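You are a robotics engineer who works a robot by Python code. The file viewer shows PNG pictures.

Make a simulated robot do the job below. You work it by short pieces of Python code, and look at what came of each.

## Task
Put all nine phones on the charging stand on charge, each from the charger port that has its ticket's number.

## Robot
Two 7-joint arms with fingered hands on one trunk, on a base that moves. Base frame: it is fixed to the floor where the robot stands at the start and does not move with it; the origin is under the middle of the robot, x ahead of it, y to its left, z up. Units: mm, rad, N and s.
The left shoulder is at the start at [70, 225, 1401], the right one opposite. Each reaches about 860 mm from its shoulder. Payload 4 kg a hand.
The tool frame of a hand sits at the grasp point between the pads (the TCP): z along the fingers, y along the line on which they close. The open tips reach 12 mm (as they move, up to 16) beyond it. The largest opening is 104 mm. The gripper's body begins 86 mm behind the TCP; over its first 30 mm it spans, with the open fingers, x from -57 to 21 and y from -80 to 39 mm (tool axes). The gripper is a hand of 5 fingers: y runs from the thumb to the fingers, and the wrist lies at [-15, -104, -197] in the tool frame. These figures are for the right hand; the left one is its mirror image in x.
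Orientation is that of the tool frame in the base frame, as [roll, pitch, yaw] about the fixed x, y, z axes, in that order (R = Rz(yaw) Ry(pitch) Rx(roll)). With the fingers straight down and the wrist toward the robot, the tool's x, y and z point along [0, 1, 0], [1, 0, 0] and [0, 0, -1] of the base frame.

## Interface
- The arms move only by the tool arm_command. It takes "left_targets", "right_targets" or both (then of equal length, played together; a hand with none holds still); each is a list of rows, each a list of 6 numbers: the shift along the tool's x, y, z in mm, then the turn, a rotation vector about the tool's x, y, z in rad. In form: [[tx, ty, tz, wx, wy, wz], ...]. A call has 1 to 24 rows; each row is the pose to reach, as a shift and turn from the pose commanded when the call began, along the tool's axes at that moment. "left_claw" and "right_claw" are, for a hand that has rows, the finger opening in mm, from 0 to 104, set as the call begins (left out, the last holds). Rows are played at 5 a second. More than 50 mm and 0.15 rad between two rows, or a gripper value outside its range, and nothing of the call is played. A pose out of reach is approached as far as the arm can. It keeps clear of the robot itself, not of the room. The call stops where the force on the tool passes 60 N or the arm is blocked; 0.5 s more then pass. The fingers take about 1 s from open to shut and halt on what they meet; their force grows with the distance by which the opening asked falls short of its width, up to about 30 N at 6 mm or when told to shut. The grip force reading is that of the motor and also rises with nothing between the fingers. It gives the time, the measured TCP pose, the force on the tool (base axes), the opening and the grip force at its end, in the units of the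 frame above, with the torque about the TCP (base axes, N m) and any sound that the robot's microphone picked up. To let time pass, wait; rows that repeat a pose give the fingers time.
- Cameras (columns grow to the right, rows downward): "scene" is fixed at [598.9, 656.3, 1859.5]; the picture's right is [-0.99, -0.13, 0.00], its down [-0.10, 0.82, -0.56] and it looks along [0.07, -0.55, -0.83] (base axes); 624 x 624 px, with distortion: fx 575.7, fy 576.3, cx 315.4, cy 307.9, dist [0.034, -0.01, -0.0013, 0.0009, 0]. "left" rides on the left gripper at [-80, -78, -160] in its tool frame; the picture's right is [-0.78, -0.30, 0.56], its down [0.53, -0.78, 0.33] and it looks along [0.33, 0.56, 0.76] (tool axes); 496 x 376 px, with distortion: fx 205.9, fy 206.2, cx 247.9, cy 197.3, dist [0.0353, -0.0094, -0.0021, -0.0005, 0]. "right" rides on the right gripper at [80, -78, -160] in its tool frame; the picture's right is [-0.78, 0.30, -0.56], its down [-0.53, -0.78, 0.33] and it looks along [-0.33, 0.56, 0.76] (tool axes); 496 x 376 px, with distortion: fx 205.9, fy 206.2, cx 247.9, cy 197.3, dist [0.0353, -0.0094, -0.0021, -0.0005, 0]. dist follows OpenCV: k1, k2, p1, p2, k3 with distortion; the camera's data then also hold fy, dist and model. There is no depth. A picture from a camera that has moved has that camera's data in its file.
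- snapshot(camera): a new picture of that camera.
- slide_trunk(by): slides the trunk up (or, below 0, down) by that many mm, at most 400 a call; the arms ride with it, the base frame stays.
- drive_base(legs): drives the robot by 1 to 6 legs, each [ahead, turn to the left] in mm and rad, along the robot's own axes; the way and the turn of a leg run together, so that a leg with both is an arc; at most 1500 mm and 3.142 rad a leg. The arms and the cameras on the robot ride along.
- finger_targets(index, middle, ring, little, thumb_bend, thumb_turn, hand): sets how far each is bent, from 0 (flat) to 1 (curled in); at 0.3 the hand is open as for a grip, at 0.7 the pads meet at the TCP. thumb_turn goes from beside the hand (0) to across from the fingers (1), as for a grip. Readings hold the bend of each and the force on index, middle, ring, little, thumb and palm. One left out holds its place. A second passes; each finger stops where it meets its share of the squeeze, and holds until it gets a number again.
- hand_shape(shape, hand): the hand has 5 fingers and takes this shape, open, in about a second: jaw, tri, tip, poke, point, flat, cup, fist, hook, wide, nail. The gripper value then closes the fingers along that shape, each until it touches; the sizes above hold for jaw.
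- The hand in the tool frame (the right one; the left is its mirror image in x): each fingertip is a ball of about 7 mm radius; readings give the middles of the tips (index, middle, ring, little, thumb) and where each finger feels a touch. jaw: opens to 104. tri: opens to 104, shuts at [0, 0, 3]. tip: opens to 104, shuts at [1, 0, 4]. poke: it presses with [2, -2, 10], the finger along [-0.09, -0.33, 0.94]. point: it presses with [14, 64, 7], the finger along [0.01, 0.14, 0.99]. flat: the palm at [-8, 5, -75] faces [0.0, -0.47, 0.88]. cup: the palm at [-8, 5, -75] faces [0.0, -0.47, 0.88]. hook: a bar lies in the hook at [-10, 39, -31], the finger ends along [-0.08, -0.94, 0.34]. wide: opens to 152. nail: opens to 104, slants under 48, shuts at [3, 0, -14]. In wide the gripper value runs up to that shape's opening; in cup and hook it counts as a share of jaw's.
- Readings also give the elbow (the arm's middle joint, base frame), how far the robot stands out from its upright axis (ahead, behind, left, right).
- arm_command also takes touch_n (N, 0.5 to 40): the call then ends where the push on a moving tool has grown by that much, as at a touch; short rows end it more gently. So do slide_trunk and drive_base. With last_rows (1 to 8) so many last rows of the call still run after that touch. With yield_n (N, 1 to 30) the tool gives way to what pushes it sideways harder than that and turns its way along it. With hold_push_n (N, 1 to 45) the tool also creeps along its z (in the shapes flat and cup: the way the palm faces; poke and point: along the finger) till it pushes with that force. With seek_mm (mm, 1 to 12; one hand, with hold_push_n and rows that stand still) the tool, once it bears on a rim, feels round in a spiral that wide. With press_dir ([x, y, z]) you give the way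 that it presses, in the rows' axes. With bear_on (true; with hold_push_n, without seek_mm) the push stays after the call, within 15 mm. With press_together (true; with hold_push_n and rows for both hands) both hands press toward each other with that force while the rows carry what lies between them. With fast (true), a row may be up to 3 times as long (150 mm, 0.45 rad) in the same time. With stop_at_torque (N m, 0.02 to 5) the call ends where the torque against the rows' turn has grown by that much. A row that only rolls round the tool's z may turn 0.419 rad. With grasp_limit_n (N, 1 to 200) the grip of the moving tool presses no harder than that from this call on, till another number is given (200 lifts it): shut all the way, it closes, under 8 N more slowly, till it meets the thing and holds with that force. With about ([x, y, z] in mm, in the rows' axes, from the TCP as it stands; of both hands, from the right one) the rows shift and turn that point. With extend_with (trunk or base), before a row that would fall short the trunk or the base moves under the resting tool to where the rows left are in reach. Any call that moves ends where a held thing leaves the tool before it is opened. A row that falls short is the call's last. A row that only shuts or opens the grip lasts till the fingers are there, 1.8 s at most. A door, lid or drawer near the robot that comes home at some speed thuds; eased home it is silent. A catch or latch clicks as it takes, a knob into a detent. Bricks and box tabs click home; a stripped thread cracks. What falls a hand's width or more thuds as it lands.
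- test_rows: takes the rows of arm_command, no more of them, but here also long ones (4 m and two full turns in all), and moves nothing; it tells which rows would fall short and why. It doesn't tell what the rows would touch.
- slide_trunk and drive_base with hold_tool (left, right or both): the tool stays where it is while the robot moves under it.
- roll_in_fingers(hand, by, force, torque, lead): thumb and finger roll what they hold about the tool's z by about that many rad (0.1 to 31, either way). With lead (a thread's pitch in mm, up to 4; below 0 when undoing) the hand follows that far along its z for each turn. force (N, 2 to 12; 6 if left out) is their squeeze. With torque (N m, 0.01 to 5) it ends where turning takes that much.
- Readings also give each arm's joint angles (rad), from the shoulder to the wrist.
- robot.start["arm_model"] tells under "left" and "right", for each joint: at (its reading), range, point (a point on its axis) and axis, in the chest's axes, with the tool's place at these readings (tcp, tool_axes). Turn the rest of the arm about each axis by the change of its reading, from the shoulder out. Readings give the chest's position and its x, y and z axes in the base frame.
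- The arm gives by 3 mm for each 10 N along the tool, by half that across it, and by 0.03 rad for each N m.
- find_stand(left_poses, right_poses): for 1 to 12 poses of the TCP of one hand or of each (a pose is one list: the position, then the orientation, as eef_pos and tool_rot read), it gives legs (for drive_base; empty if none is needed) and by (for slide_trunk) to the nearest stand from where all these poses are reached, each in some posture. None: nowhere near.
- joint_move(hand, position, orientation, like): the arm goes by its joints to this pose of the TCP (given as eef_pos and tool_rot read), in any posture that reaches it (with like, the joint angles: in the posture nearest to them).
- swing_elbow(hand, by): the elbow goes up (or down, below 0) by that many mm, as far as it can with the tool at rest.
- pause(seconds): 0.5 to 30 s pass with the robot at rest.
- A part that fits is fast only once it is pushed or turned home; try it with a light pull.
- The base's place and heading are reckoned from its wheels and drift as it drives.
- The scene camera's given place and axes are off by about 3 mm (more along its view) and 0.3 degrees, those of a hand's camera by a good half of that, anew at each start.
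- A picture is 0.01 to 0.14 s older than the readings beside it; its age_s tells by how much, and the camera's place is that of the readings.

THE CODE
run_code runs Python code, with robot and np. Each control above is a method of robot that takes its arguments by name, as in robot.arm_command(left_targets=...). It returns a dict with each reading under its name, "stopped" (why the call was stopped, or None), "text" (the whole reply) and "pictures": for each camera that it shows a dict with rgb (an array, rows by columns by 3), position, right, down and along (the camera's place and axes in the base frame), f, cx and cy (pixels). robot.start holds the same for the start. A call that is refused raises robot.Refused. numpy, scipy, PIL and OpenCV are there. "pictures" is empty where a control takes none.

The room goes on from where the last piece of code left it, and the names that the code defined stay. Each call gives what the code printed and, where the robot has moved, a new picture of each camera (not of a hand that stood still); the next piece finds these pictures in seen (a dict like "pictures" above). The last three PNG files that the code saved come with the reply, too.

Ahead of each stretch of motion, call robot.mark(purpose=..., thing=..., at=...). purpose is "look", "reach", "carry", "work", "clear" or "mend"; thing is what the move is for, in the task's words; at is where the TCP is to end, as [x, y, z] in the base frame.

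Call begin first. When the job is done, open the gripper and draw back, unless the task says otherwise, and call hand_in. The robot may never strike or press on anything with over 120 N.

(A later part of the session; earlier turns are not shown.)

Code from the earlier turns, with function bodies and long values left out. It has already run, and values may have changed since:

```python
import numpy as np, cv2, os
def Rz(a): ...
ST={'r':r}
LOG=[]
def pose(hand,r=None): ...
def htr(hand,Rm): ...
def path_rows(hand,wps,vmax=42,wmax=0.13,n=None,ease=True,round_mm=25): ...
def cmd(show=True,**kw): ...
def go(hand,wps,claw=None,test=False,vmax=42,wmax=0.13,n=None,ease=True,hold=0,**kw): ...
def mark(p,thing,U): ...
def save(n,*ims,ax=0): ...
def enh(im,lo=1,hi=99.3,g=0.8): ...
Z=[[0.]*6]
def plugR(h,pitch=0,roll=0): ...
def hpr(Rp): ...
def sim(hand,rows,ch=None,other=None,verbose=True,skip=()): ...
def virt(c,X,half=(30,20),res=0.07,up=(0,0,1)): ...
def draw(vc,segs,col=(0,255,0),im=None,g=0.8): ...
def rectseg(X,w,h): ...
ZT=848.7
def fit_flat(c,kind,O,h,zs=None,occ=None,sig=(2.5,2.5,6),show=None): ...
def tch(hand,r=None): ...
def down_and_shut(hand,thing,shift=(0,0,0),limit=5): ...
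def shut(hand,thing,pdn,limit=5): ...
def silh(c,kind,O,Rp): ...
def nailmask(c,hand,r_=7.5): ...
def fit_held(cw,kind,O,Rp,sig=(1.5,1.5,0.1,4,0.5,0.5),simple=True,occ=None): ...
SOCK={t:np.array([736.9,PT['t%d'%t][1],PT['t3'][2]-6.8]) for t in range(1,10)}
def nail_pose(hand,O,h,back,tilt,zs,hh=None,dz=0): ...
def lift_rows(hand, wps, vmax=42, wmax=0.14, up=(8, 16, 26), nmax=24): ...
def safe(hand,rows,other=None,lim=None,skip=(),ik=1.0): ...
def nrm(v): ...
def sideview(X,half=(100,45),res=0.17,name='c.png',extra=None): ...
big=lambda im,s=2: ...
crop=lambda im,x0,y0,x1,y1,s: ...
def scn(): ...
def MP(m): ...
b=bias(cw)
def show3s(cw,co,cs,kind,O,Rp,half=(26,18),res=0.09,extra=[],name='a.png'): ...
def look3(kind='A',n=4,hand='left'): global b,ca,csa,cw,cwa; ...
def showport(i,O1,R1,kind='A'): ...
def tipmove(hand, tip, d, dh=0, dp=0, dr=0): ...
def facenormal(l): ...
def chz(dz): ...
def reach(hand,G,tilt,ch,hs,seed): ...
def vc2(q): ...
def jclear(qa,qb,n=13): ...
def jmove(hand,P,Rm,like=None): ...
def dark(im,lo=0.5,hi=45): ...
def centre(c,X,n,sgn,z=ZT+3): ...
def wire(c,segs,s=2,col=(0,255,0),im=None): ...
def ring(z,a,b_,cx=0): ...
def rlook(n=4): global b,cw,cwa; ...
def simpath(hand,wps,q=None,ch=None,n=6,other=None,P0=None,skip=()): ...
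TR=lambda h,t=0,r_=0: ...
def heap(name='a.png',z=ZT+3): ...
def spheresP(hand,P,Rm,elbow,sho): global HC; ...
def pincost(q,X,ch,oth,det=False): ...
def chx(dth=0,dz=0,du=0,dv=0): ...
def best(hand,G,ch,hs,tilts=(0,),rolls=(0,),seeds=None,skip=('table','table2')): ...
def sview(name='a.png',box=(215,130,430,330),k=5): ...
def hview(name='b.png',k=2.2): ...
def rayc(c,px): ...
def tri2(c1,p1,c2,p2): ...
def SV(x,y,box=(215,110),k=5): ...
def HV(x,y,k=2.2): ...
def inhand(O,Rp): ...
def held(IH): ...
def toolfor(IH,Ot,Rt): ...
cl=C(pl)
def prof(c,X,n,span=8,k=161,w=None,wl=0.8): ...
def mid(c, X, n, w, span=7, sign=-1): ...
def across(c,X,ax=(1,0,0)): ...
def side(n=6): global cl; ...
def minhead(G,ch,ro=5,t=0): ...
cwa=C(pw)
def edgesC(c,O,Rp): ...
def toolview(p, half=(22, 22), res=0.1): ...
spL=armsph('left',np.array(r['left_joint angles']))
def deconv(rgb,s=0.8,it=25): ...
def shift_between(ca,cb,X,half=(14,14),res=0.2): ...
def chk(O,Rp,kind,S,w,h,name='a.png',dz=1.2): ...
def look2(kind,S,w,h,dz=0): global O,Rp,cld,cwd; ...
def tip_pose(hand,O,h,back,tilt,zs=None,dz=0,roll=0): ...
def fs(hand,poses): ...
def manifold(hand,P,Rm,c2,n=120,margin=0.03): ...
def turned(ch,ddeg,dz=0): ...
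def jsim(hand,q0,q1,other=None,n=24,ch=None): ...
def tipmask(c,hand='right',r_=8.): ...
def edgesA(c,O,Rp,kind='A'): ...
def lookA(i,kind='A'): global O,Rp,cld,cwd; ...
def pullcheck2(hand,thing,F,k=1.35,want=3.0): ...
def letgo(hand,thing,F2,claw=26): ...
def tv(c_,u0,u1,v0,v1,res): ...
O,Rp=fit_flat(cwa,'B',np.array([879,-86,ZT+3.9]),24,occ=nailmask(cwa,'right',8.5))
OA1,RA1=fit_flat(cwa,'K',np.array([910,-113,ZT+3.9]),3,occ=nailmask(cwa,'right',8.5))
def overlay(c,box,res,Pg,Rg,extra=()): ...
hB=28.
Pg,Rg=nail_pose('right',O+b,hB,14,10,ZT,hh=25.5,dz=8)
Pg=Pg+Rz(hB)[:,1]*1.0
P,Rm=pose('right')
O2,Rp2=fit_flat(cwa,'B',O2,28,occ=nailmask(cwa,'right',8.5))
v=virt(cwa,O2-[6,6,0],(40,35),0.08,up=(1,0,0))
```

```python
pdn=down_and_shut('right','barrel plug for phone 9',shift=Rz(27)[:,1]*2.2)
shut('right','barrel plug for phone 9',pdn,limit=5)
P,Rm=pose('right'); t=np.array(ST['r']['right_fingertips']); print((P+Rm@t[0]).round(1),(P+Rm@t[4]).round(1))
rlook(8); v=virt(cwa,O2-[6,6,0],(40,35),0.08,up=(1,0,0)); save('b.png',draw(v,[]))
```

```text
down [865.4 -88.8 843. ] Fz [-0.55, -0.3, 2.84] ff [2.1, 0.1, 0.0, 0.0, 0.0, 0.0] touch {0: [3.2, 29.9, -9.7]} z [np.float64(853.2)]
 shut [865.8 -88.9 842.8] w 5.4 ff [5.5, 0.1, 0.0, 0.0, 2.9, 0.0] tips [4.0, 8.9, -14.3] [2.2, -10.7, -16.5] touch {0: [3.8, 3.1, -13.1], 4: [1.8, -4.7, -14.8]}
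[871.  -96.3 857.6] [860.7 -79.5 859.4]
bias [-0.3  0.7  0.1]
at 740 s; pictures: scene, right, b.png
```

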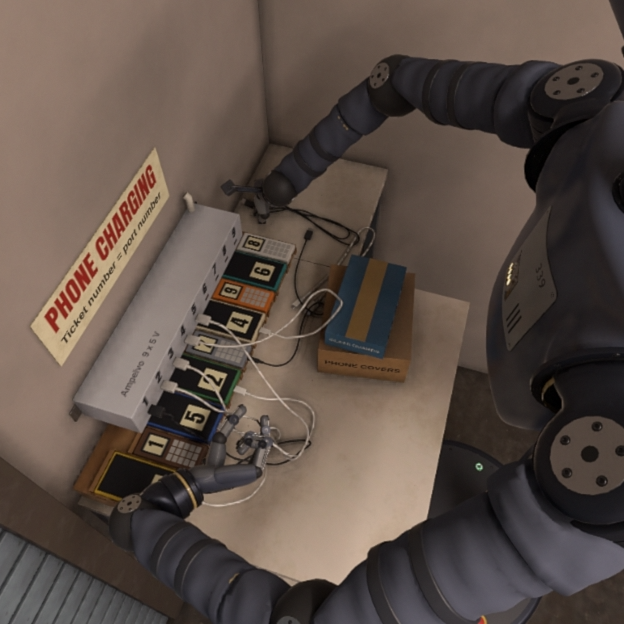

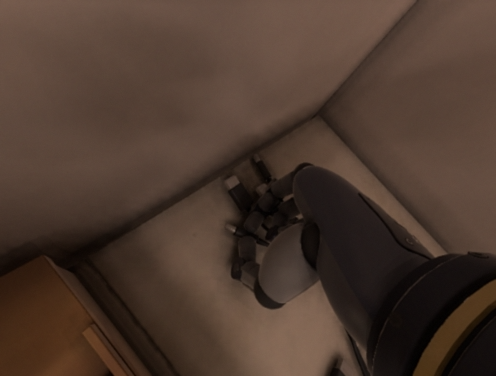

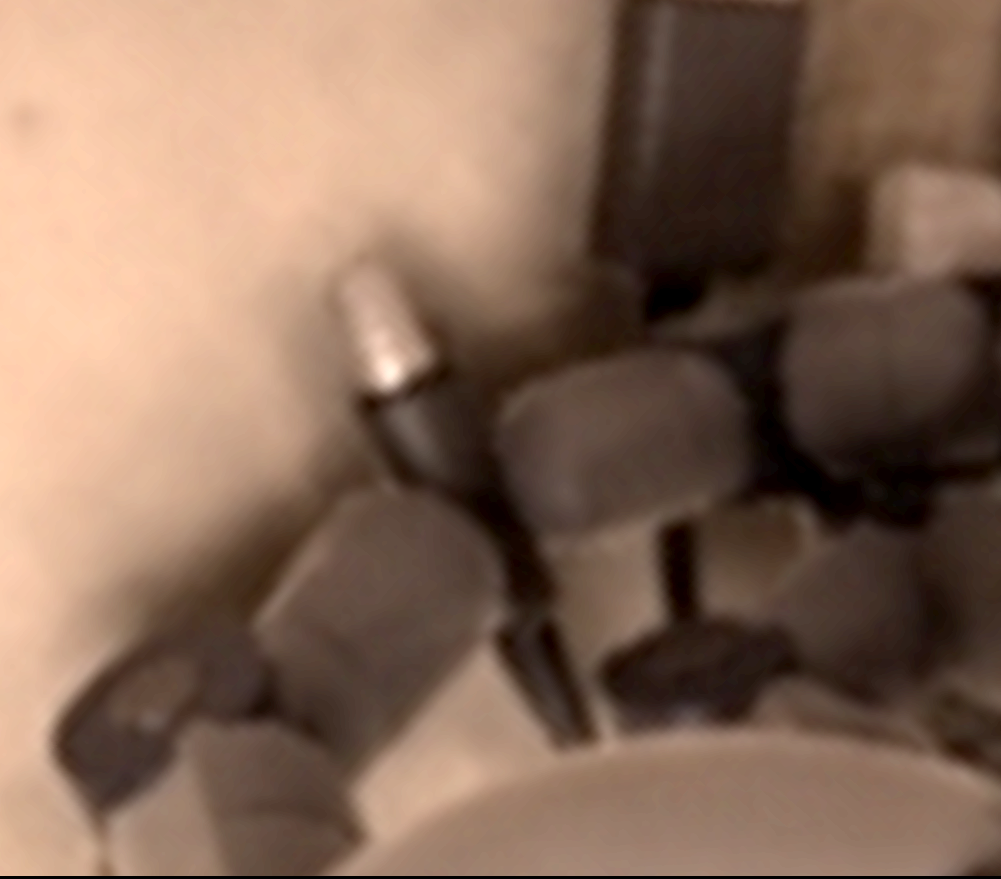

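```python
last=None
for L in LOG:
    for h_ in('right','left'):
        w=L.get(h_+'_width'); t=L.get(h_+'_touch')
        if w is not None and 2.5<w<7.5 and t is not None and t[0] is not None:
            P,Rm=pose(h_,L); key=(h_,round(w,1),t[0],t[4])
            if key!=last: print(L['time'],h_,P.round(0),htr(h_,Rm).round(0),'w',w,'ff',L[h_+'_finger forces'][0],L[h_+'_finger forces'][4],t[0],t[4],[l for l in L['text'].split('\n') if 'heard' in l])
            last=key
```

```text
19.2 left [639. 560. 850.] [23.  0.  0.] w 5.5 ff 8.4 5.0 [-0.3, 4.5, -7.4] [0.9, -7.8, -7.2] []
20.4 left [640. 562. 879.] [23.  0.  0.] w 5.3 ff 5.0 4.9 [-0.4, 4.4, -7.1] [0.6, -8.0, -7.1] []
25.0 left [712. 576. 903.] [ 0. -0.  0.] w 4.0 ff 11.4 11.3 [0.8, 3.3, -7.3] [1.8, -8.8, -7.1] []
26.1 left [711. 576. 903.] [ 0. -0.  0.] w 4.0 ff 11.4 11.4 [1.2, 3.3, -7.2] [2.0, -9.1, -7.6] []
27.9 left [720. 579. 903.] [ 1. -1. -1.] w 4.0 ff 11.5 11.4 [0.8, 2.6, -7.2] [1.1, -7.6, -6.8] []
31.5 left [729. 579. 904.] [ 1. -0. -1.] w 4.2 ff 13.0 12.5 [-1.2, 3.8, -8.3] [0.0, -9.9, -7.3] []
39.6 left [719. 572. 898.] [ 11.  32. -10.] w 6.9 ff 6.6 6.3 [-1.8, 5.2, 3.8] [0.0, -7.3, 2.9] []
41.8 left [710. 576. 909.] [2. 0. 1.] w 6.0 ff 19.0 19.0 [-0.8, 6.0, 4.3] [-0.3, -6.1, 2.9] []
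43.0 left [715. 575. 911.] [7. 1. 4.] w 6.0 ff 18.8 18.8 [-1.1, 5.7, 3.8] [-1.1, -6.0, 2.7] []
47.2 left [722. 574. 910.] [ 8. -0.  4.] w 5.3 ff 18.7 18.2 [-1.0, 5.9, 4.2] [-1.4, -5.7, 3.1] ['heard: snap']
48.3 left [721. 575. 910.] [ 7. -0.  4.] w 5.3 ff 18.5 18.5 [-0.8, 5.8, 4.0] [-2.0, -6.2, 3.1] []
49.4 left [719. 574. 911.] [ 7. -0.  4.] w 5.6 ff 18.6 19.2 [-0.9, 5.3, 3.3] [-1.4, -6.5, 3.0] []
59.5 left [ 789.  391. 1006.] [-0. 20.  0.] w 7.4 ff 5.0 5.1 [2.3, 2.1, 8.5] [5.7, -11.4, 8.3] []
103.7 left [672. 370. 886.] [-4. -0.  0.] w 5.7 ff 15.5 15.5 [-0.3, 4.4, -9.2] [0.5, -7.8, -8.8] []
105.1 left [711. 373. 898.] [-1. -3.  1.] w 5.7 ff 15.5 15.5 [0.0, 4.5, -9.0] [-0.1, -7.8, -8.5] []
105.8 left [714. 372. 899.] [-2. -2.  1.] w 5.7 ff 15.3 15.1 [0.3, 4.6, -8.8] [0.2, -8.2, -8.5] []
111.7 left [730. 374. 901.] [-3.  6.  1.] w 5.2 ff 17.4 16.6 [-1.0, 5.7, -7.8] [3.7, -7.8, -9.5] ['heard: snap']
112.9 left [727. 374. 901.] [-3.  6.  1.] w 4.0 ff 16.6 16.9 [-0.6, 4.9, -8.6] [0.8, -6.9, -8.3] []
135.5 left [702. 450. 893.] [ 1. 11.  0.] w 6.4 ff 16.4 15.1 [-3.6, 5.0, -14.1] [-3.0, -6.3, -14.2] []
137.4 left [702. 450. 893.] [ 1. 11.  0.] w 6.4 ff 16.4 15.1 [-4.8, 5.2, -14.2] [-3.6, -6.9, -14.4] []
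138.5 left [710. 447. 894.] [ 8.  6. -0.] w 6.4 ff 16.2 15.1 [-3.3, 5.1, -14.3] [-2.9, -7.3, -12.8] []
140.2 left [718. 448. 896.] [ 8.  6. -0.] w 6.4 ff 16.7 15.2 [-4.7, 4.9, -13.5] [-2.6, -6.7, -13.9] []
141.3 left [718. 448. 895.] [ 8.  6. -0.] w 6.4 ff 16.5 15.9 [-4.6, 5.6, -13.2] [-2.0, -7.0, -14.9] []
142.4 left [722. 449. 894.] [ 8.  6. -0.] w 6.3 ff 16.6 16.0 [-4.1, 5.0, -13.7] [-0.2, -7.1, -14.9] []
143.5 left [724. 448. 893.] [ 8.  6. -0.] w 6.3 ff 16.6 16.5 [-2.6, 5.1, -13.8] [-1.0, -5.6, -15.5] []
145.0 left [725. 447. 895.] [ 9.  6. -0.] w 6.2 ff 17.0 17.3 [-3.0, 4.8, -13.9] [-1.6, -6.2, -14.9] ['heard: snap']
146.5 left [723. 447. 893.] [ 8.  6. -0.] w 5.8 ff 17.1 18.6 [-4.1, 5.2, -14.7] [-3.4, -7.2, -14.6] []
147.1 left [721. 445. 895.] [ 8.  6. -0.] w 5.8 ff 16.5 18.0 [-4.1, 5.4, -14.0] [-2.5, -6.5, -14.5] []
170.4 left [619. 464. 843.] [ 2.  1. -1.] w 5.4 ff 3.9 3.2 [-6.0, 4.5, -12.2] [-1.8, -4.4, -13.8] []
172.2 left [701. 513. 894.] [-6.  1. -1.] w 2.6 ff 16.3 16.1 [-2.4, 2.8, -11.0] [-1.0, -4.9, -12.2] []
173.4 left [708. 510. 897.] [ 2.  1. -1.] w 2.6 ff 16.4 16.1 [-1.9, 3.2, -10.8] [-1.6, -4.9, -13.1] []
218.8 left [817. 484. 988.] [-1. 11. -1.] w 7.3 ff 22.6 25.5 [-1.5, 5.9, -7.9] [-3.8, -10.2, -7.2] []
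505.0 right [711. -93. 844.] [-85.   0.   0.] w 4.5 ff 4.3 4.2 [1.8, 3.4, -10.1] [2.3, -5.6, -11.7] []
606.0 right [699. 241. 907.] [2. 2. 3.] w 5.6 ff 15.4 15.8 [0.2, 3.9, -7.1] [-0.2, -7.6, -8.8] []
606.9 right [712. 238. 899.] [1. 2. 2.] w 5.6 ff 15.3 15.8 [-0.1, 3.7, -8.6] [0.1, -8.2, -9.3] []
608.6 right [716. 239. 897.] [1. 2. 2.] w 5.6 ff 15.5 16.1 [-0.5, 3.9, -7.8] [0.3, -8.2, -8.9] []
609.6 right [716. 240. 897.] [1. 2. 2.] w 5.6 ff 15.7 15.7 [-0.6, 4.5, -8.4] [-0.2, -7.4, -8.8] []
610.5 right [718. 238. 898.] [1. 2. 2.] w 5.6 ff 15.4 16.2 [-0.6, 3.8, -7.6] [-2.0, -8.1, -9.3] []
611.4 right [722. 239. 898.] [1. 2. 2.] w 5.5 ff 16.6 16.7 [0.1, 3.9, -6.5] [-1.6, -8.3, -7.9] []
612.5 right [724. 238. 897.] [1. 2. 2.] w 5.4 ff 15.5 15.8 [0.2, 3.9, -6.6] [-1.7, -7.7, -7.1] []
620.3 right [700. 176. 843.] [18.  4. -0.] w 2.7 ff 1.9 1.6 [5.9, 6.8, -6.5] [-0.9, -5.3, -6.9] []
639.5 right [ 747. -179.  843.] [-69.  -0.  -0.] w 6.6 ff 19.0 16.5 [4.2, 5.1, -15.2] [3.0, -8.2, -15.2] []
640.5 right [ 746. -180.  862.] [-69.  -0.  -0.] w 6.0 ff 15.5 15.6 [2.9, 4.0, -13.4] [3.2, -8.2, -15.4] []
646.5 right [705. 238. 895.] [ 1. 14. -1.] w 5.5 ff 15.4 15.8 [2.5, 3.7, -14.1] [3.3, -7.3, -15.3] []
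647.4 right [714. 239. 894.] [-2. 12. -1.] w 5.5 ff 15.5 15.9 [2.8, 5.3, -13.6] [3.3, -7.4, -15.1] []
649.2 right [720. 238. 894.] [-2. 12. -1.] w 5.6 ff 15.6 17.6 [2.9, 5.7, -13.7] [2.9, -7.0, -13.7] []
650.0 right [721. 238. 894.] [-2. 12. -1.] w 5.5 ff 15.3 17.9 [3.5, 4.2, -13.6] [3.9, -7.8, -14.5] []
650.9 right [720. 237. 894.] [-2. 12. -1.] w 5.7 ff 15.2 18.7 [4.3, 3.9, -13.2] [3.8, -8.3, -14.7] []
652.0 right [720. 238. 894.] [-2. 12. -1.] w 5.7 ff 15.5 18.7 [3.4, 4.2, -15.0] [3.6, -8.8, -13.8] []
653.1 right [723. 237. 893.] [-2. 12. -1.] w 5.7 ff 16.0 18.6 [2.6, 5.4, -13.6] [3.9, -7.5, -14.3] []
654.0 right [726. 237. 892.] [-2. 12. -1.] w 5.8 ff 16.1 19.1 [3.3, 5.0, -13.6] [2.8, -7.5, -13.8] ['heard: snap']
655.6 right [722. 236. 893.] [-2. 12. -1.] w 5.7 ff 15.3 20.5 [4.1, 3.7, -13.5] [5.1, -7.5, -14.7] []
656.5 right [722. 236. 893.] [-2. 12. -1.] w 5.7 ff 15.4 19.5 [4.2, 4.2, -13.9] [5.4, -7.9, -13.6] []
657.4 right [722. 238. 894.] [-2. 12. -1.] w 5.9 ff 15.4 17.9 [3.7, 4.2, -13.7] [4.8, -8.4, -13.6] []
677.8 right [567. 292. 864.] [-89.  18.   0.] w 6.8 ff 14.0 17.3 [0.5, 6.1, 8.8] [-0.8, -7.9, 9.3] []
739.7 right [866. -89. 843.] [25. 10. -0.] w 5.4 ff 5.5 2.9 [3.8, 3.1, -13.1] [1.8, -4.7, -14.8] []
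at 740 s; pictures: none, as the robot has not moved
```

```python
last=None
for L in LOG:
    if 'left_eef_pos' in L and L['time']>480:
        P,Rm=pose('left',L); camp=P+Rm@np.array([-80,-78,-160.])
        if last is None or np.linalg.norm(P-last)>6: print(L['time'],P.round(0),htr('left',Rm).round(0),'cam',camp.round(0),'q',np.round(L['left_joint angles'],2),'chestz',L['chest position'][2]); last=P
side(12); save('a.png',cv2.resize(enh(cl['rgb'],g=0.7),None,fx=2.2,fy=2.2,interpolation=cv2.INTER_CUBIC))
cld=dict(cl); cld['rgb']=deconv(cl['rgb'],0.7,15)
v2=virt(cld,SOCK[9],(90,60),0.17); save('b.png',draw(v2,sum([rectseg(SOCK[k],6,6) for k in (9,6,8)],[])))
```

```text
485.2 [ 660.  449. 1008.] [ 93. -97. -29.] cam [766. 605. 960.] q [ 0.79  0.46 -1.18  0.89  2.28 -1.74  2.18] chestz 1398.8
at 740 s; pictures: a.png, b.png
```

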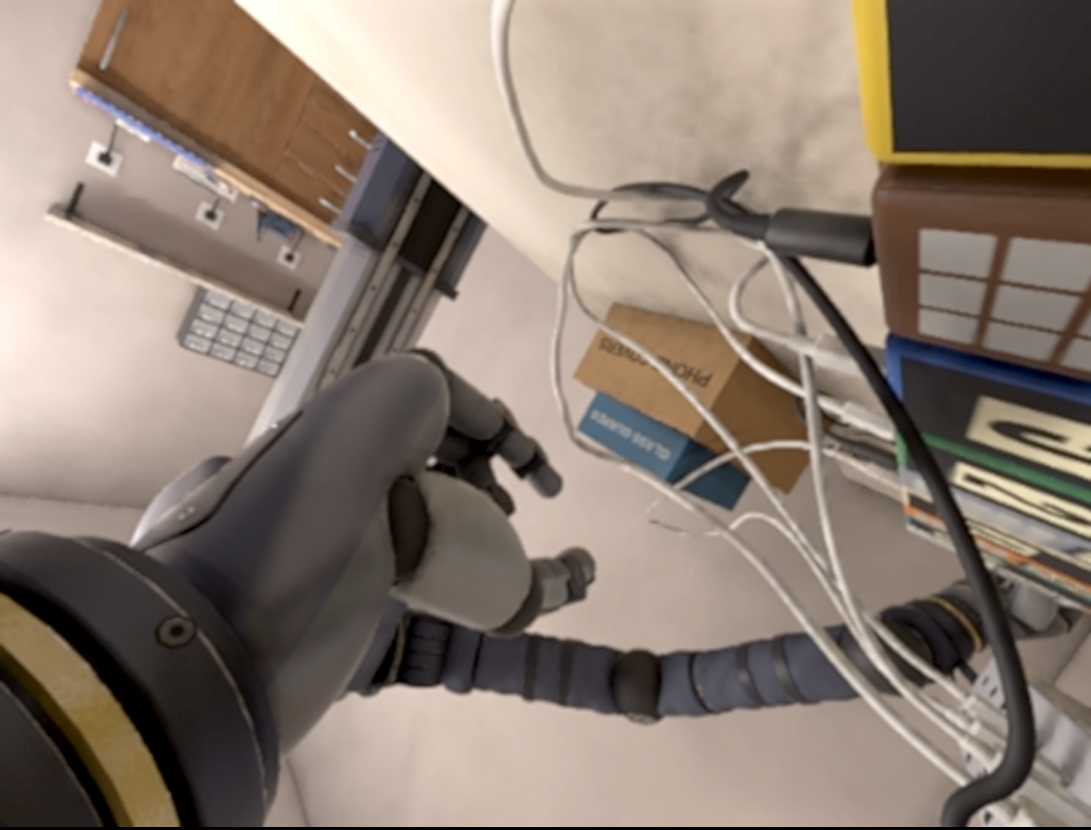

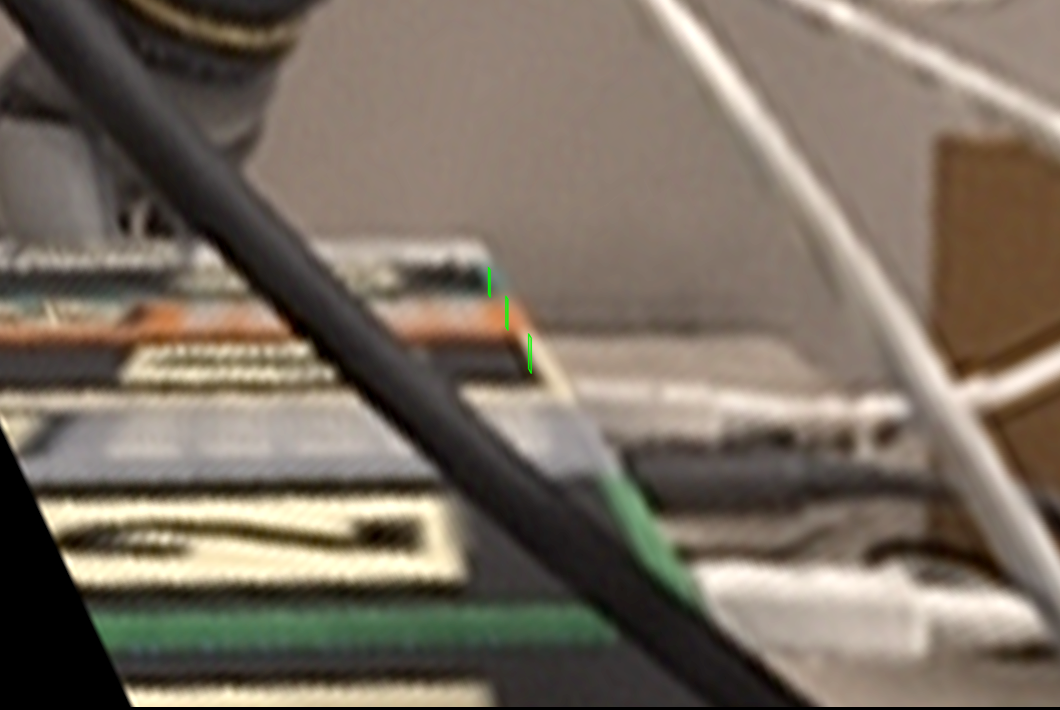

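```python
mark('work','grip barrel plug for phone 9',pose('right')[0])
r=cmd(right_targets=Z*3,right_claw=0.,grasp_limit_n=13,hold_push_n=2,press_dir=pdn,show=False)
print(pose('right')[0].round(1),r['right_width'],r['right_finger forces'],tch('right'),r['right_fingertips'][0],r['right_fingertips'][4])
rlook(8); P,Rm=pose('right'); t=tch('right'); G=P-b+Rm@((np.array(t[0])+np.array(t[4]))/2); print('G',G.round(1))
for z in (ZT+3.9,G[2]-1):
    O3,Rp3=fit_held(cwa,'B',np.r_[877.5,-82.5,z],plugR(28),sig=(2,2,0.05,5,0.1,0.1)); d=G-O3; print('  G in plug',(Rp3.T@d).round(1))
v=virt(cwa,O3-[6,6,0],(30,30),0.08,up=(1,0,0)); save('b.png',np.concatenate([draw(v,[]),draw(v,silh(cwa,'B',O3,Rp3))],1))
```

```text
[865.6 -89.  843.1] 4.2 [11.9, 0.1, 0.1, 0.0, 9.9, 0.0] {0: [6.1, 3.0, -11.9], 4: [3.7, -4.8, -12.2]} [5.4, 7.1, -13.4] [2.5, -9.6, -16.1]
bias [-0.3  0.7  0.2]
G [868.  -87.7 855.6]
 fit [878.28 -82.81 852.59  28.96  -0.04  -0.  ] sd [0.07 0.07 0.05 0.49 0.1  0.1 ] rms 5.8
  G in plug [-11.4   0.7   3. ]
 fit [878.32 -81.77 854.64  28.98  -0.03   0.  ] sd [0.07 0.07 0.05 0.51 0.1  0.1 ] rms 5.8
  G in plug [-11.9  -0.2   1. ]
at 741 s; pictures: scene, b.png
```

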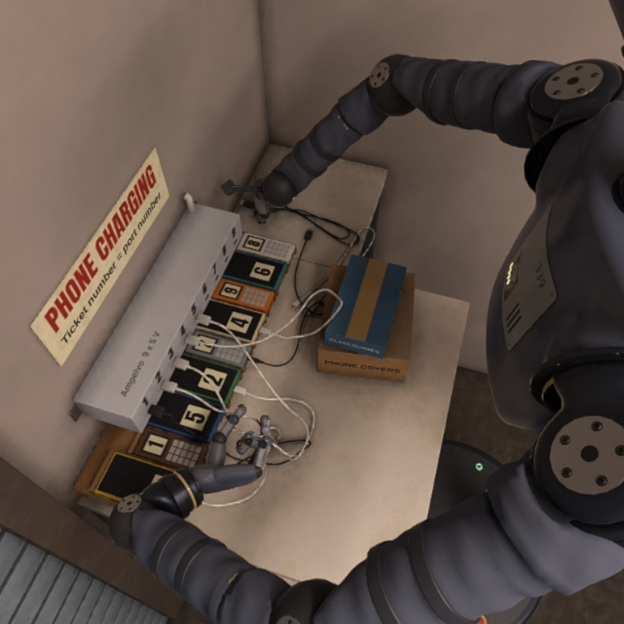

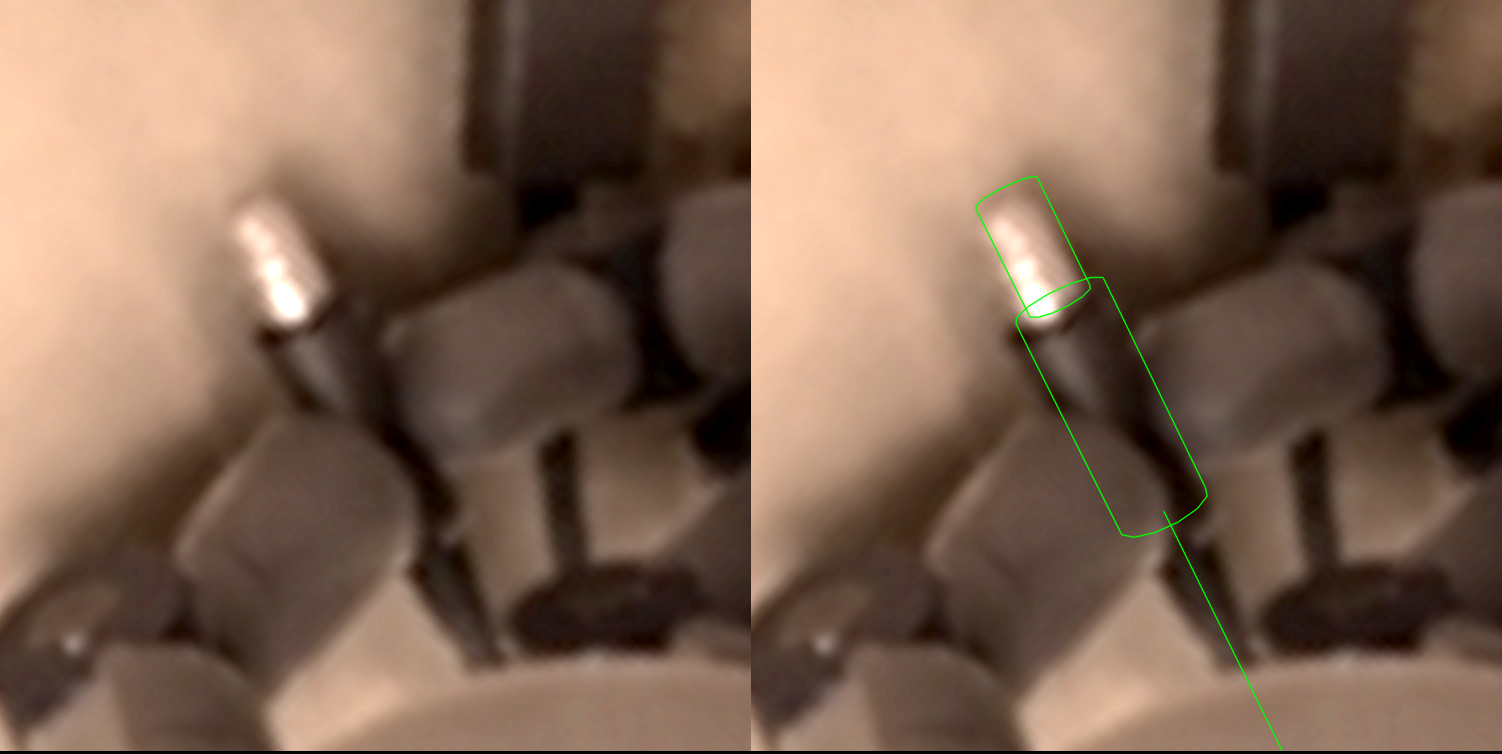

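```python
O=np.array([877.3,-82.2,854.8]); Rp=plugR(29); IH=inhand(O,Rp)
Pt,Rt=toolfor(IH,SOCK[9]-[9.6+11,0,-2],plugR(0)); print(Pt,htr('right',Rt))
wps=[((850,-85,935),TR(22,10)),((795,-60,1010),TR(14,10)),((735,10,1030),TR(6,10)),((700,100,990),TR(0,10)),((Pt[0]-3,160,925),Rt),(Pt,Rt)]
rows=lift_rows('right',wps,vmax=40); print(len(rows)); sim('right',rows,other=spL); print(robot.test_rows(right_targets=rows)['text'])
```

```text
[702.38 175.61 896.76] [-3.83  9.97 -0.03]
17
right 17 rows; q [ 1.13  0.42 -1.97  1.54 -2.19  1.67  0.07] {'table2': (7.2, 0), 'stand': (20.6, 16), 'charger': (43.5, 0), 'wall': (27.5, 0), 'blue': (24.9, 15), 'brown': (10.6, 16), 'ikerr': (-0.1, 2)}
every row is in reach
right fingertips at the last pose, as now bent (base frame): [[723.0, 33.0, 911.0], [706.0, 48.0, 952.0], [689.0, 54.0, 956.0], [677.0, 58.0, 959.0], [725.0, 50.0, 913.0]]
at 741 s; pictures: scene
```

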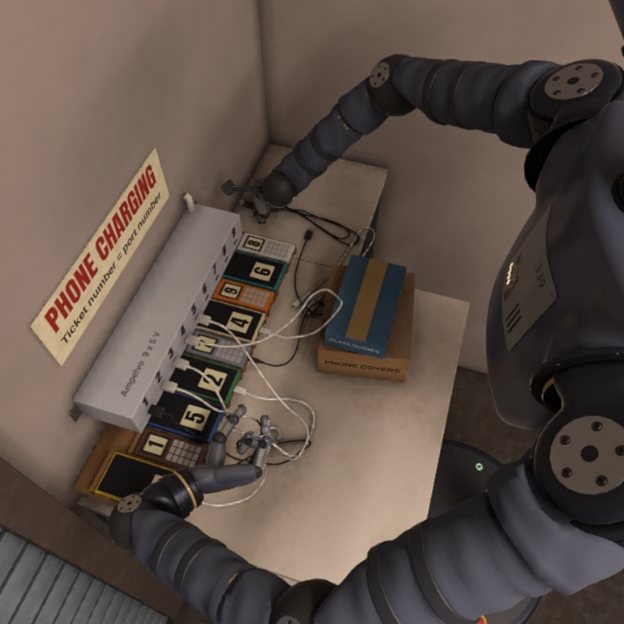

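```python
mark('carry','barrel plug to phone 9',Pt)
rows=safe('right',lift_rows('right',wps[:4],vmax=40),spL)
r=cmd(right_targets=rows,grasp_limit_n=15); print(tch('right'))
rlook(6); cs=scn(); hview('a.png'); sview('c.png',box=(200,150,400,400),k=4)
```

```text
right 14 rows; q [ 1.32  0.73 -1.99  1.92 -2.19  1.74 -0.02] {'table2': (7.2, 0), 'stand': (40.7, 0), 'charger': (43.5, 0), 'wall': (27.5, 0), 'ikerr': (-0.3, 13)}
t 743.9 stopped None
  right P [699.1  99.4 989.8] h/t/r [ 0.2 10.  -0.1] F [-0.7 -0.3 -0.2] w 1.7 g 15.1 tips [5.7, 7.1, -14.3] [1.8, -9.8, -15.1] ff [13.6, 0.0, 0.1, 0.1, 13.5, 0.0] elb [ 603.  -66. 1326.] q [ 1.3   0.74 -1.97  1.92 -2.21  1.75 -0.02]
  >> right joints allow a turn about the tool's z of: [3.491, -1.047]
{0: [5.2, 1.8, -12.5], 4: [5.0, -5.5, -12.0]}
R314 own [-0.54 -0.92 -0.15 -0.13 -0.95 -0.  ] rms px 0.37
bias [ 0.1 -0.5  0.2]
at 744 s; pictures: scene, right, a.png, c.png
```

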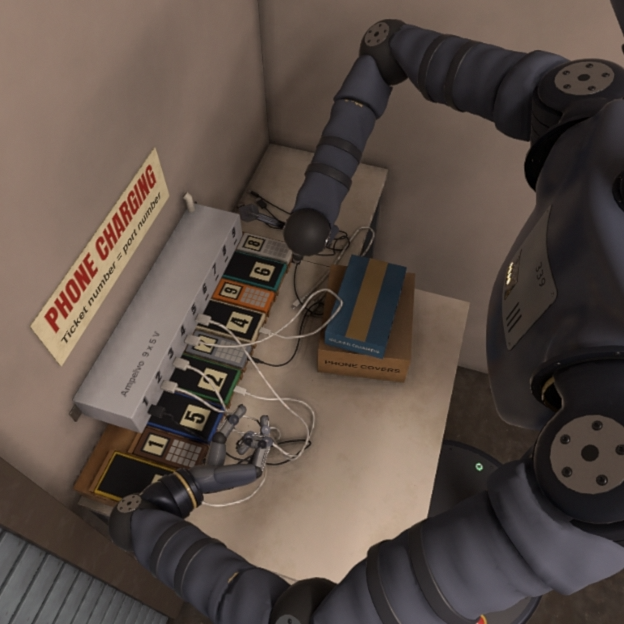

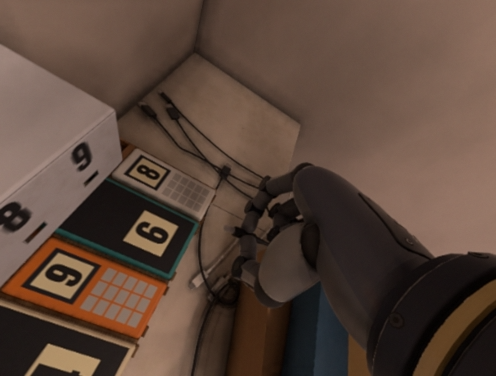

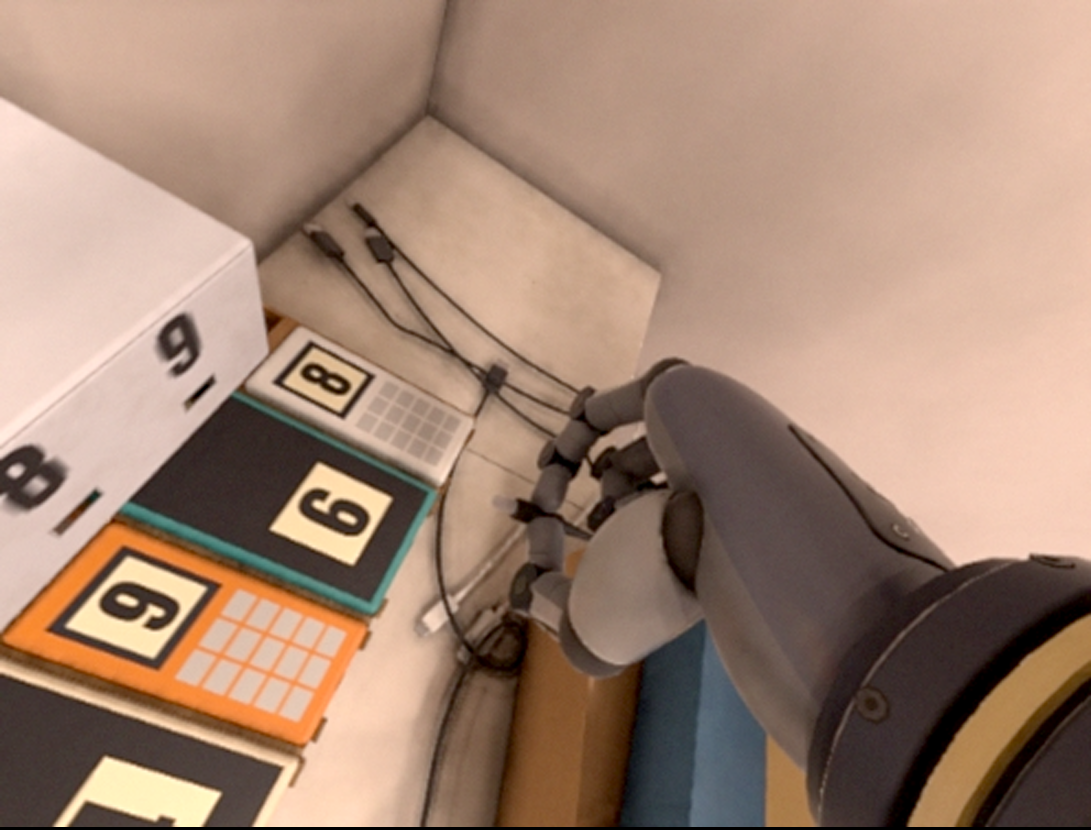

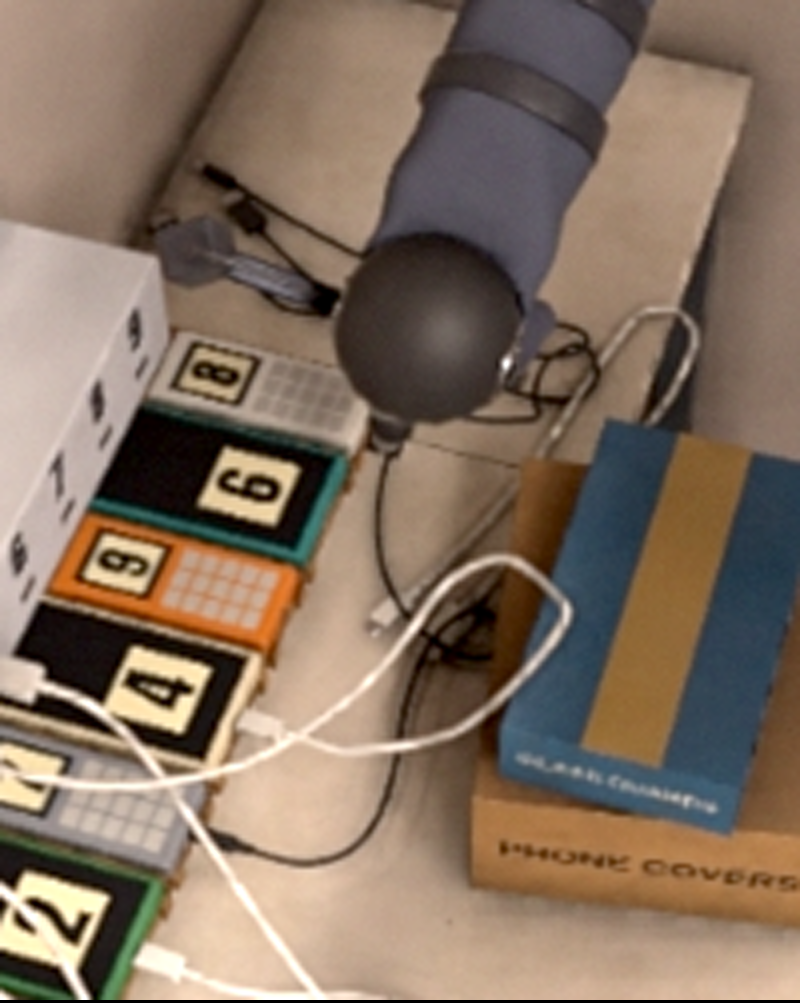

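```python
look2('B',SOCK[9],6,6)
```

```text
R316 own [-0.53 -0.9  -0.23 -0.09 -1.09 -0.12] rms px 0.37
bias [-0.  -0.6  0.1]
held [ 712.68  102.03 1001.6 ] [ 4.1 -0.  -0.1] tip depth -14.6
at 744 s; pictures: a.png
```

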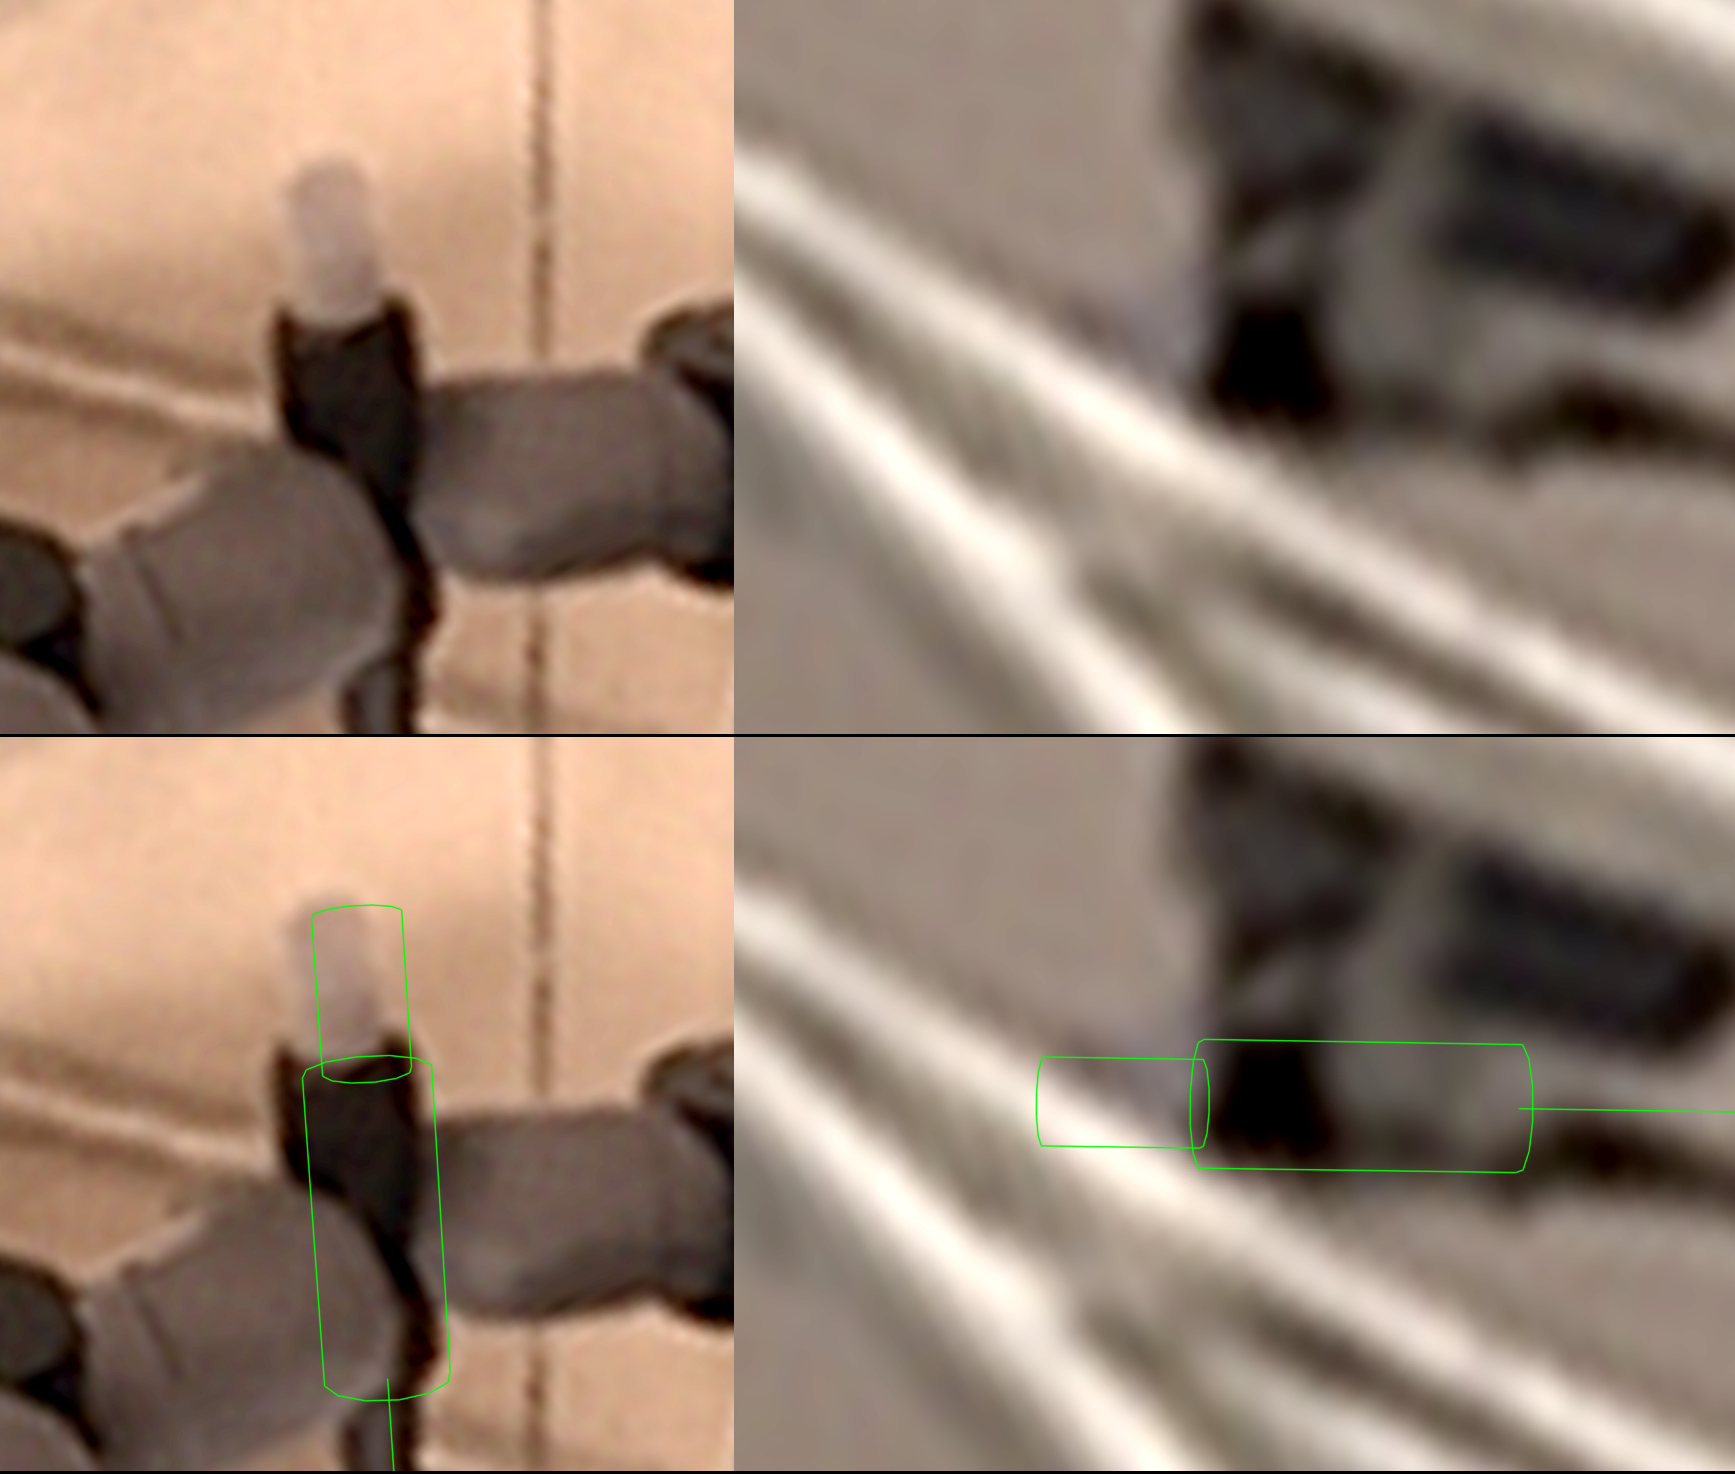

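```python
O=np.array([713.0,103.3,1002.0]); Rp=plugR(8.5,8); IH=inhand(O,Rp)
Pt,Rt=toolfor(IH,SOCK[9]-[9.6+10,0,-0.5],plugR(0)); print(Pt,htr('right',Rt))
rows=safe('right',path_rows('right',[((Pt[0]-3,158,925),Rt),(Pt,Rt)],vmax=30),spL)
mark('carry','barrel plug to phone 9',Pt)
r=cmd(right_targets=rows+[rows[-1]]); print(tch('right'))
look2('B',SOCK[9],6,6); cs=scn(); sview('c.png',box=(200,180,400,400),k=4)
```

```text
[701.55 174.18 896.86] [-8.18  2.05 -1.24]
right 6 rows; q [ 1.12  0.4  -1.92  1.43 -2.05  1.69 -0.05] {'stand': (15.7, 5), 'charger': (23.3, 5), 'blue': (31.9, 3), 'brown': (18.0, 5), 'cordsD': (31.5, 5), 'ikerr': (-0.2, 5)}
t 746.0 stopped None
  right P [702.4 174.6 894.8] h/t/r [-8.4  1.8 -1.3] F [-0.2 -0.7  0.1] w 2.2 g 7.0 tips [4.4, 7.2, -13.0] [3.7, -10.8, -15.3] ff [5.8, 0.0, 0.0, 0.0, 6.6, 0.0] elb [ 623.   35. 1255.] q [ 1.12  0.39 -1.91  1.42 -2.05  1.69 -0.06]
  >> right joints allow a turn about the tool's z of: [3.491, -1.571]
{0: [2.4, 3.1, -11.0], 4: [2.8, -5.4, -11.1]}
R317 own [ 0.36 -0.47 -1.41 -3.86  0.59  1.64] rms px 0.51
bias [-0.4 -0.6 -1.3]
held [718.64 176.28 906.17] [-0.2 -0.3 -0. ] tip depth -8.7
at 746 s; pictures: scene, right, a.png, c.png
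```

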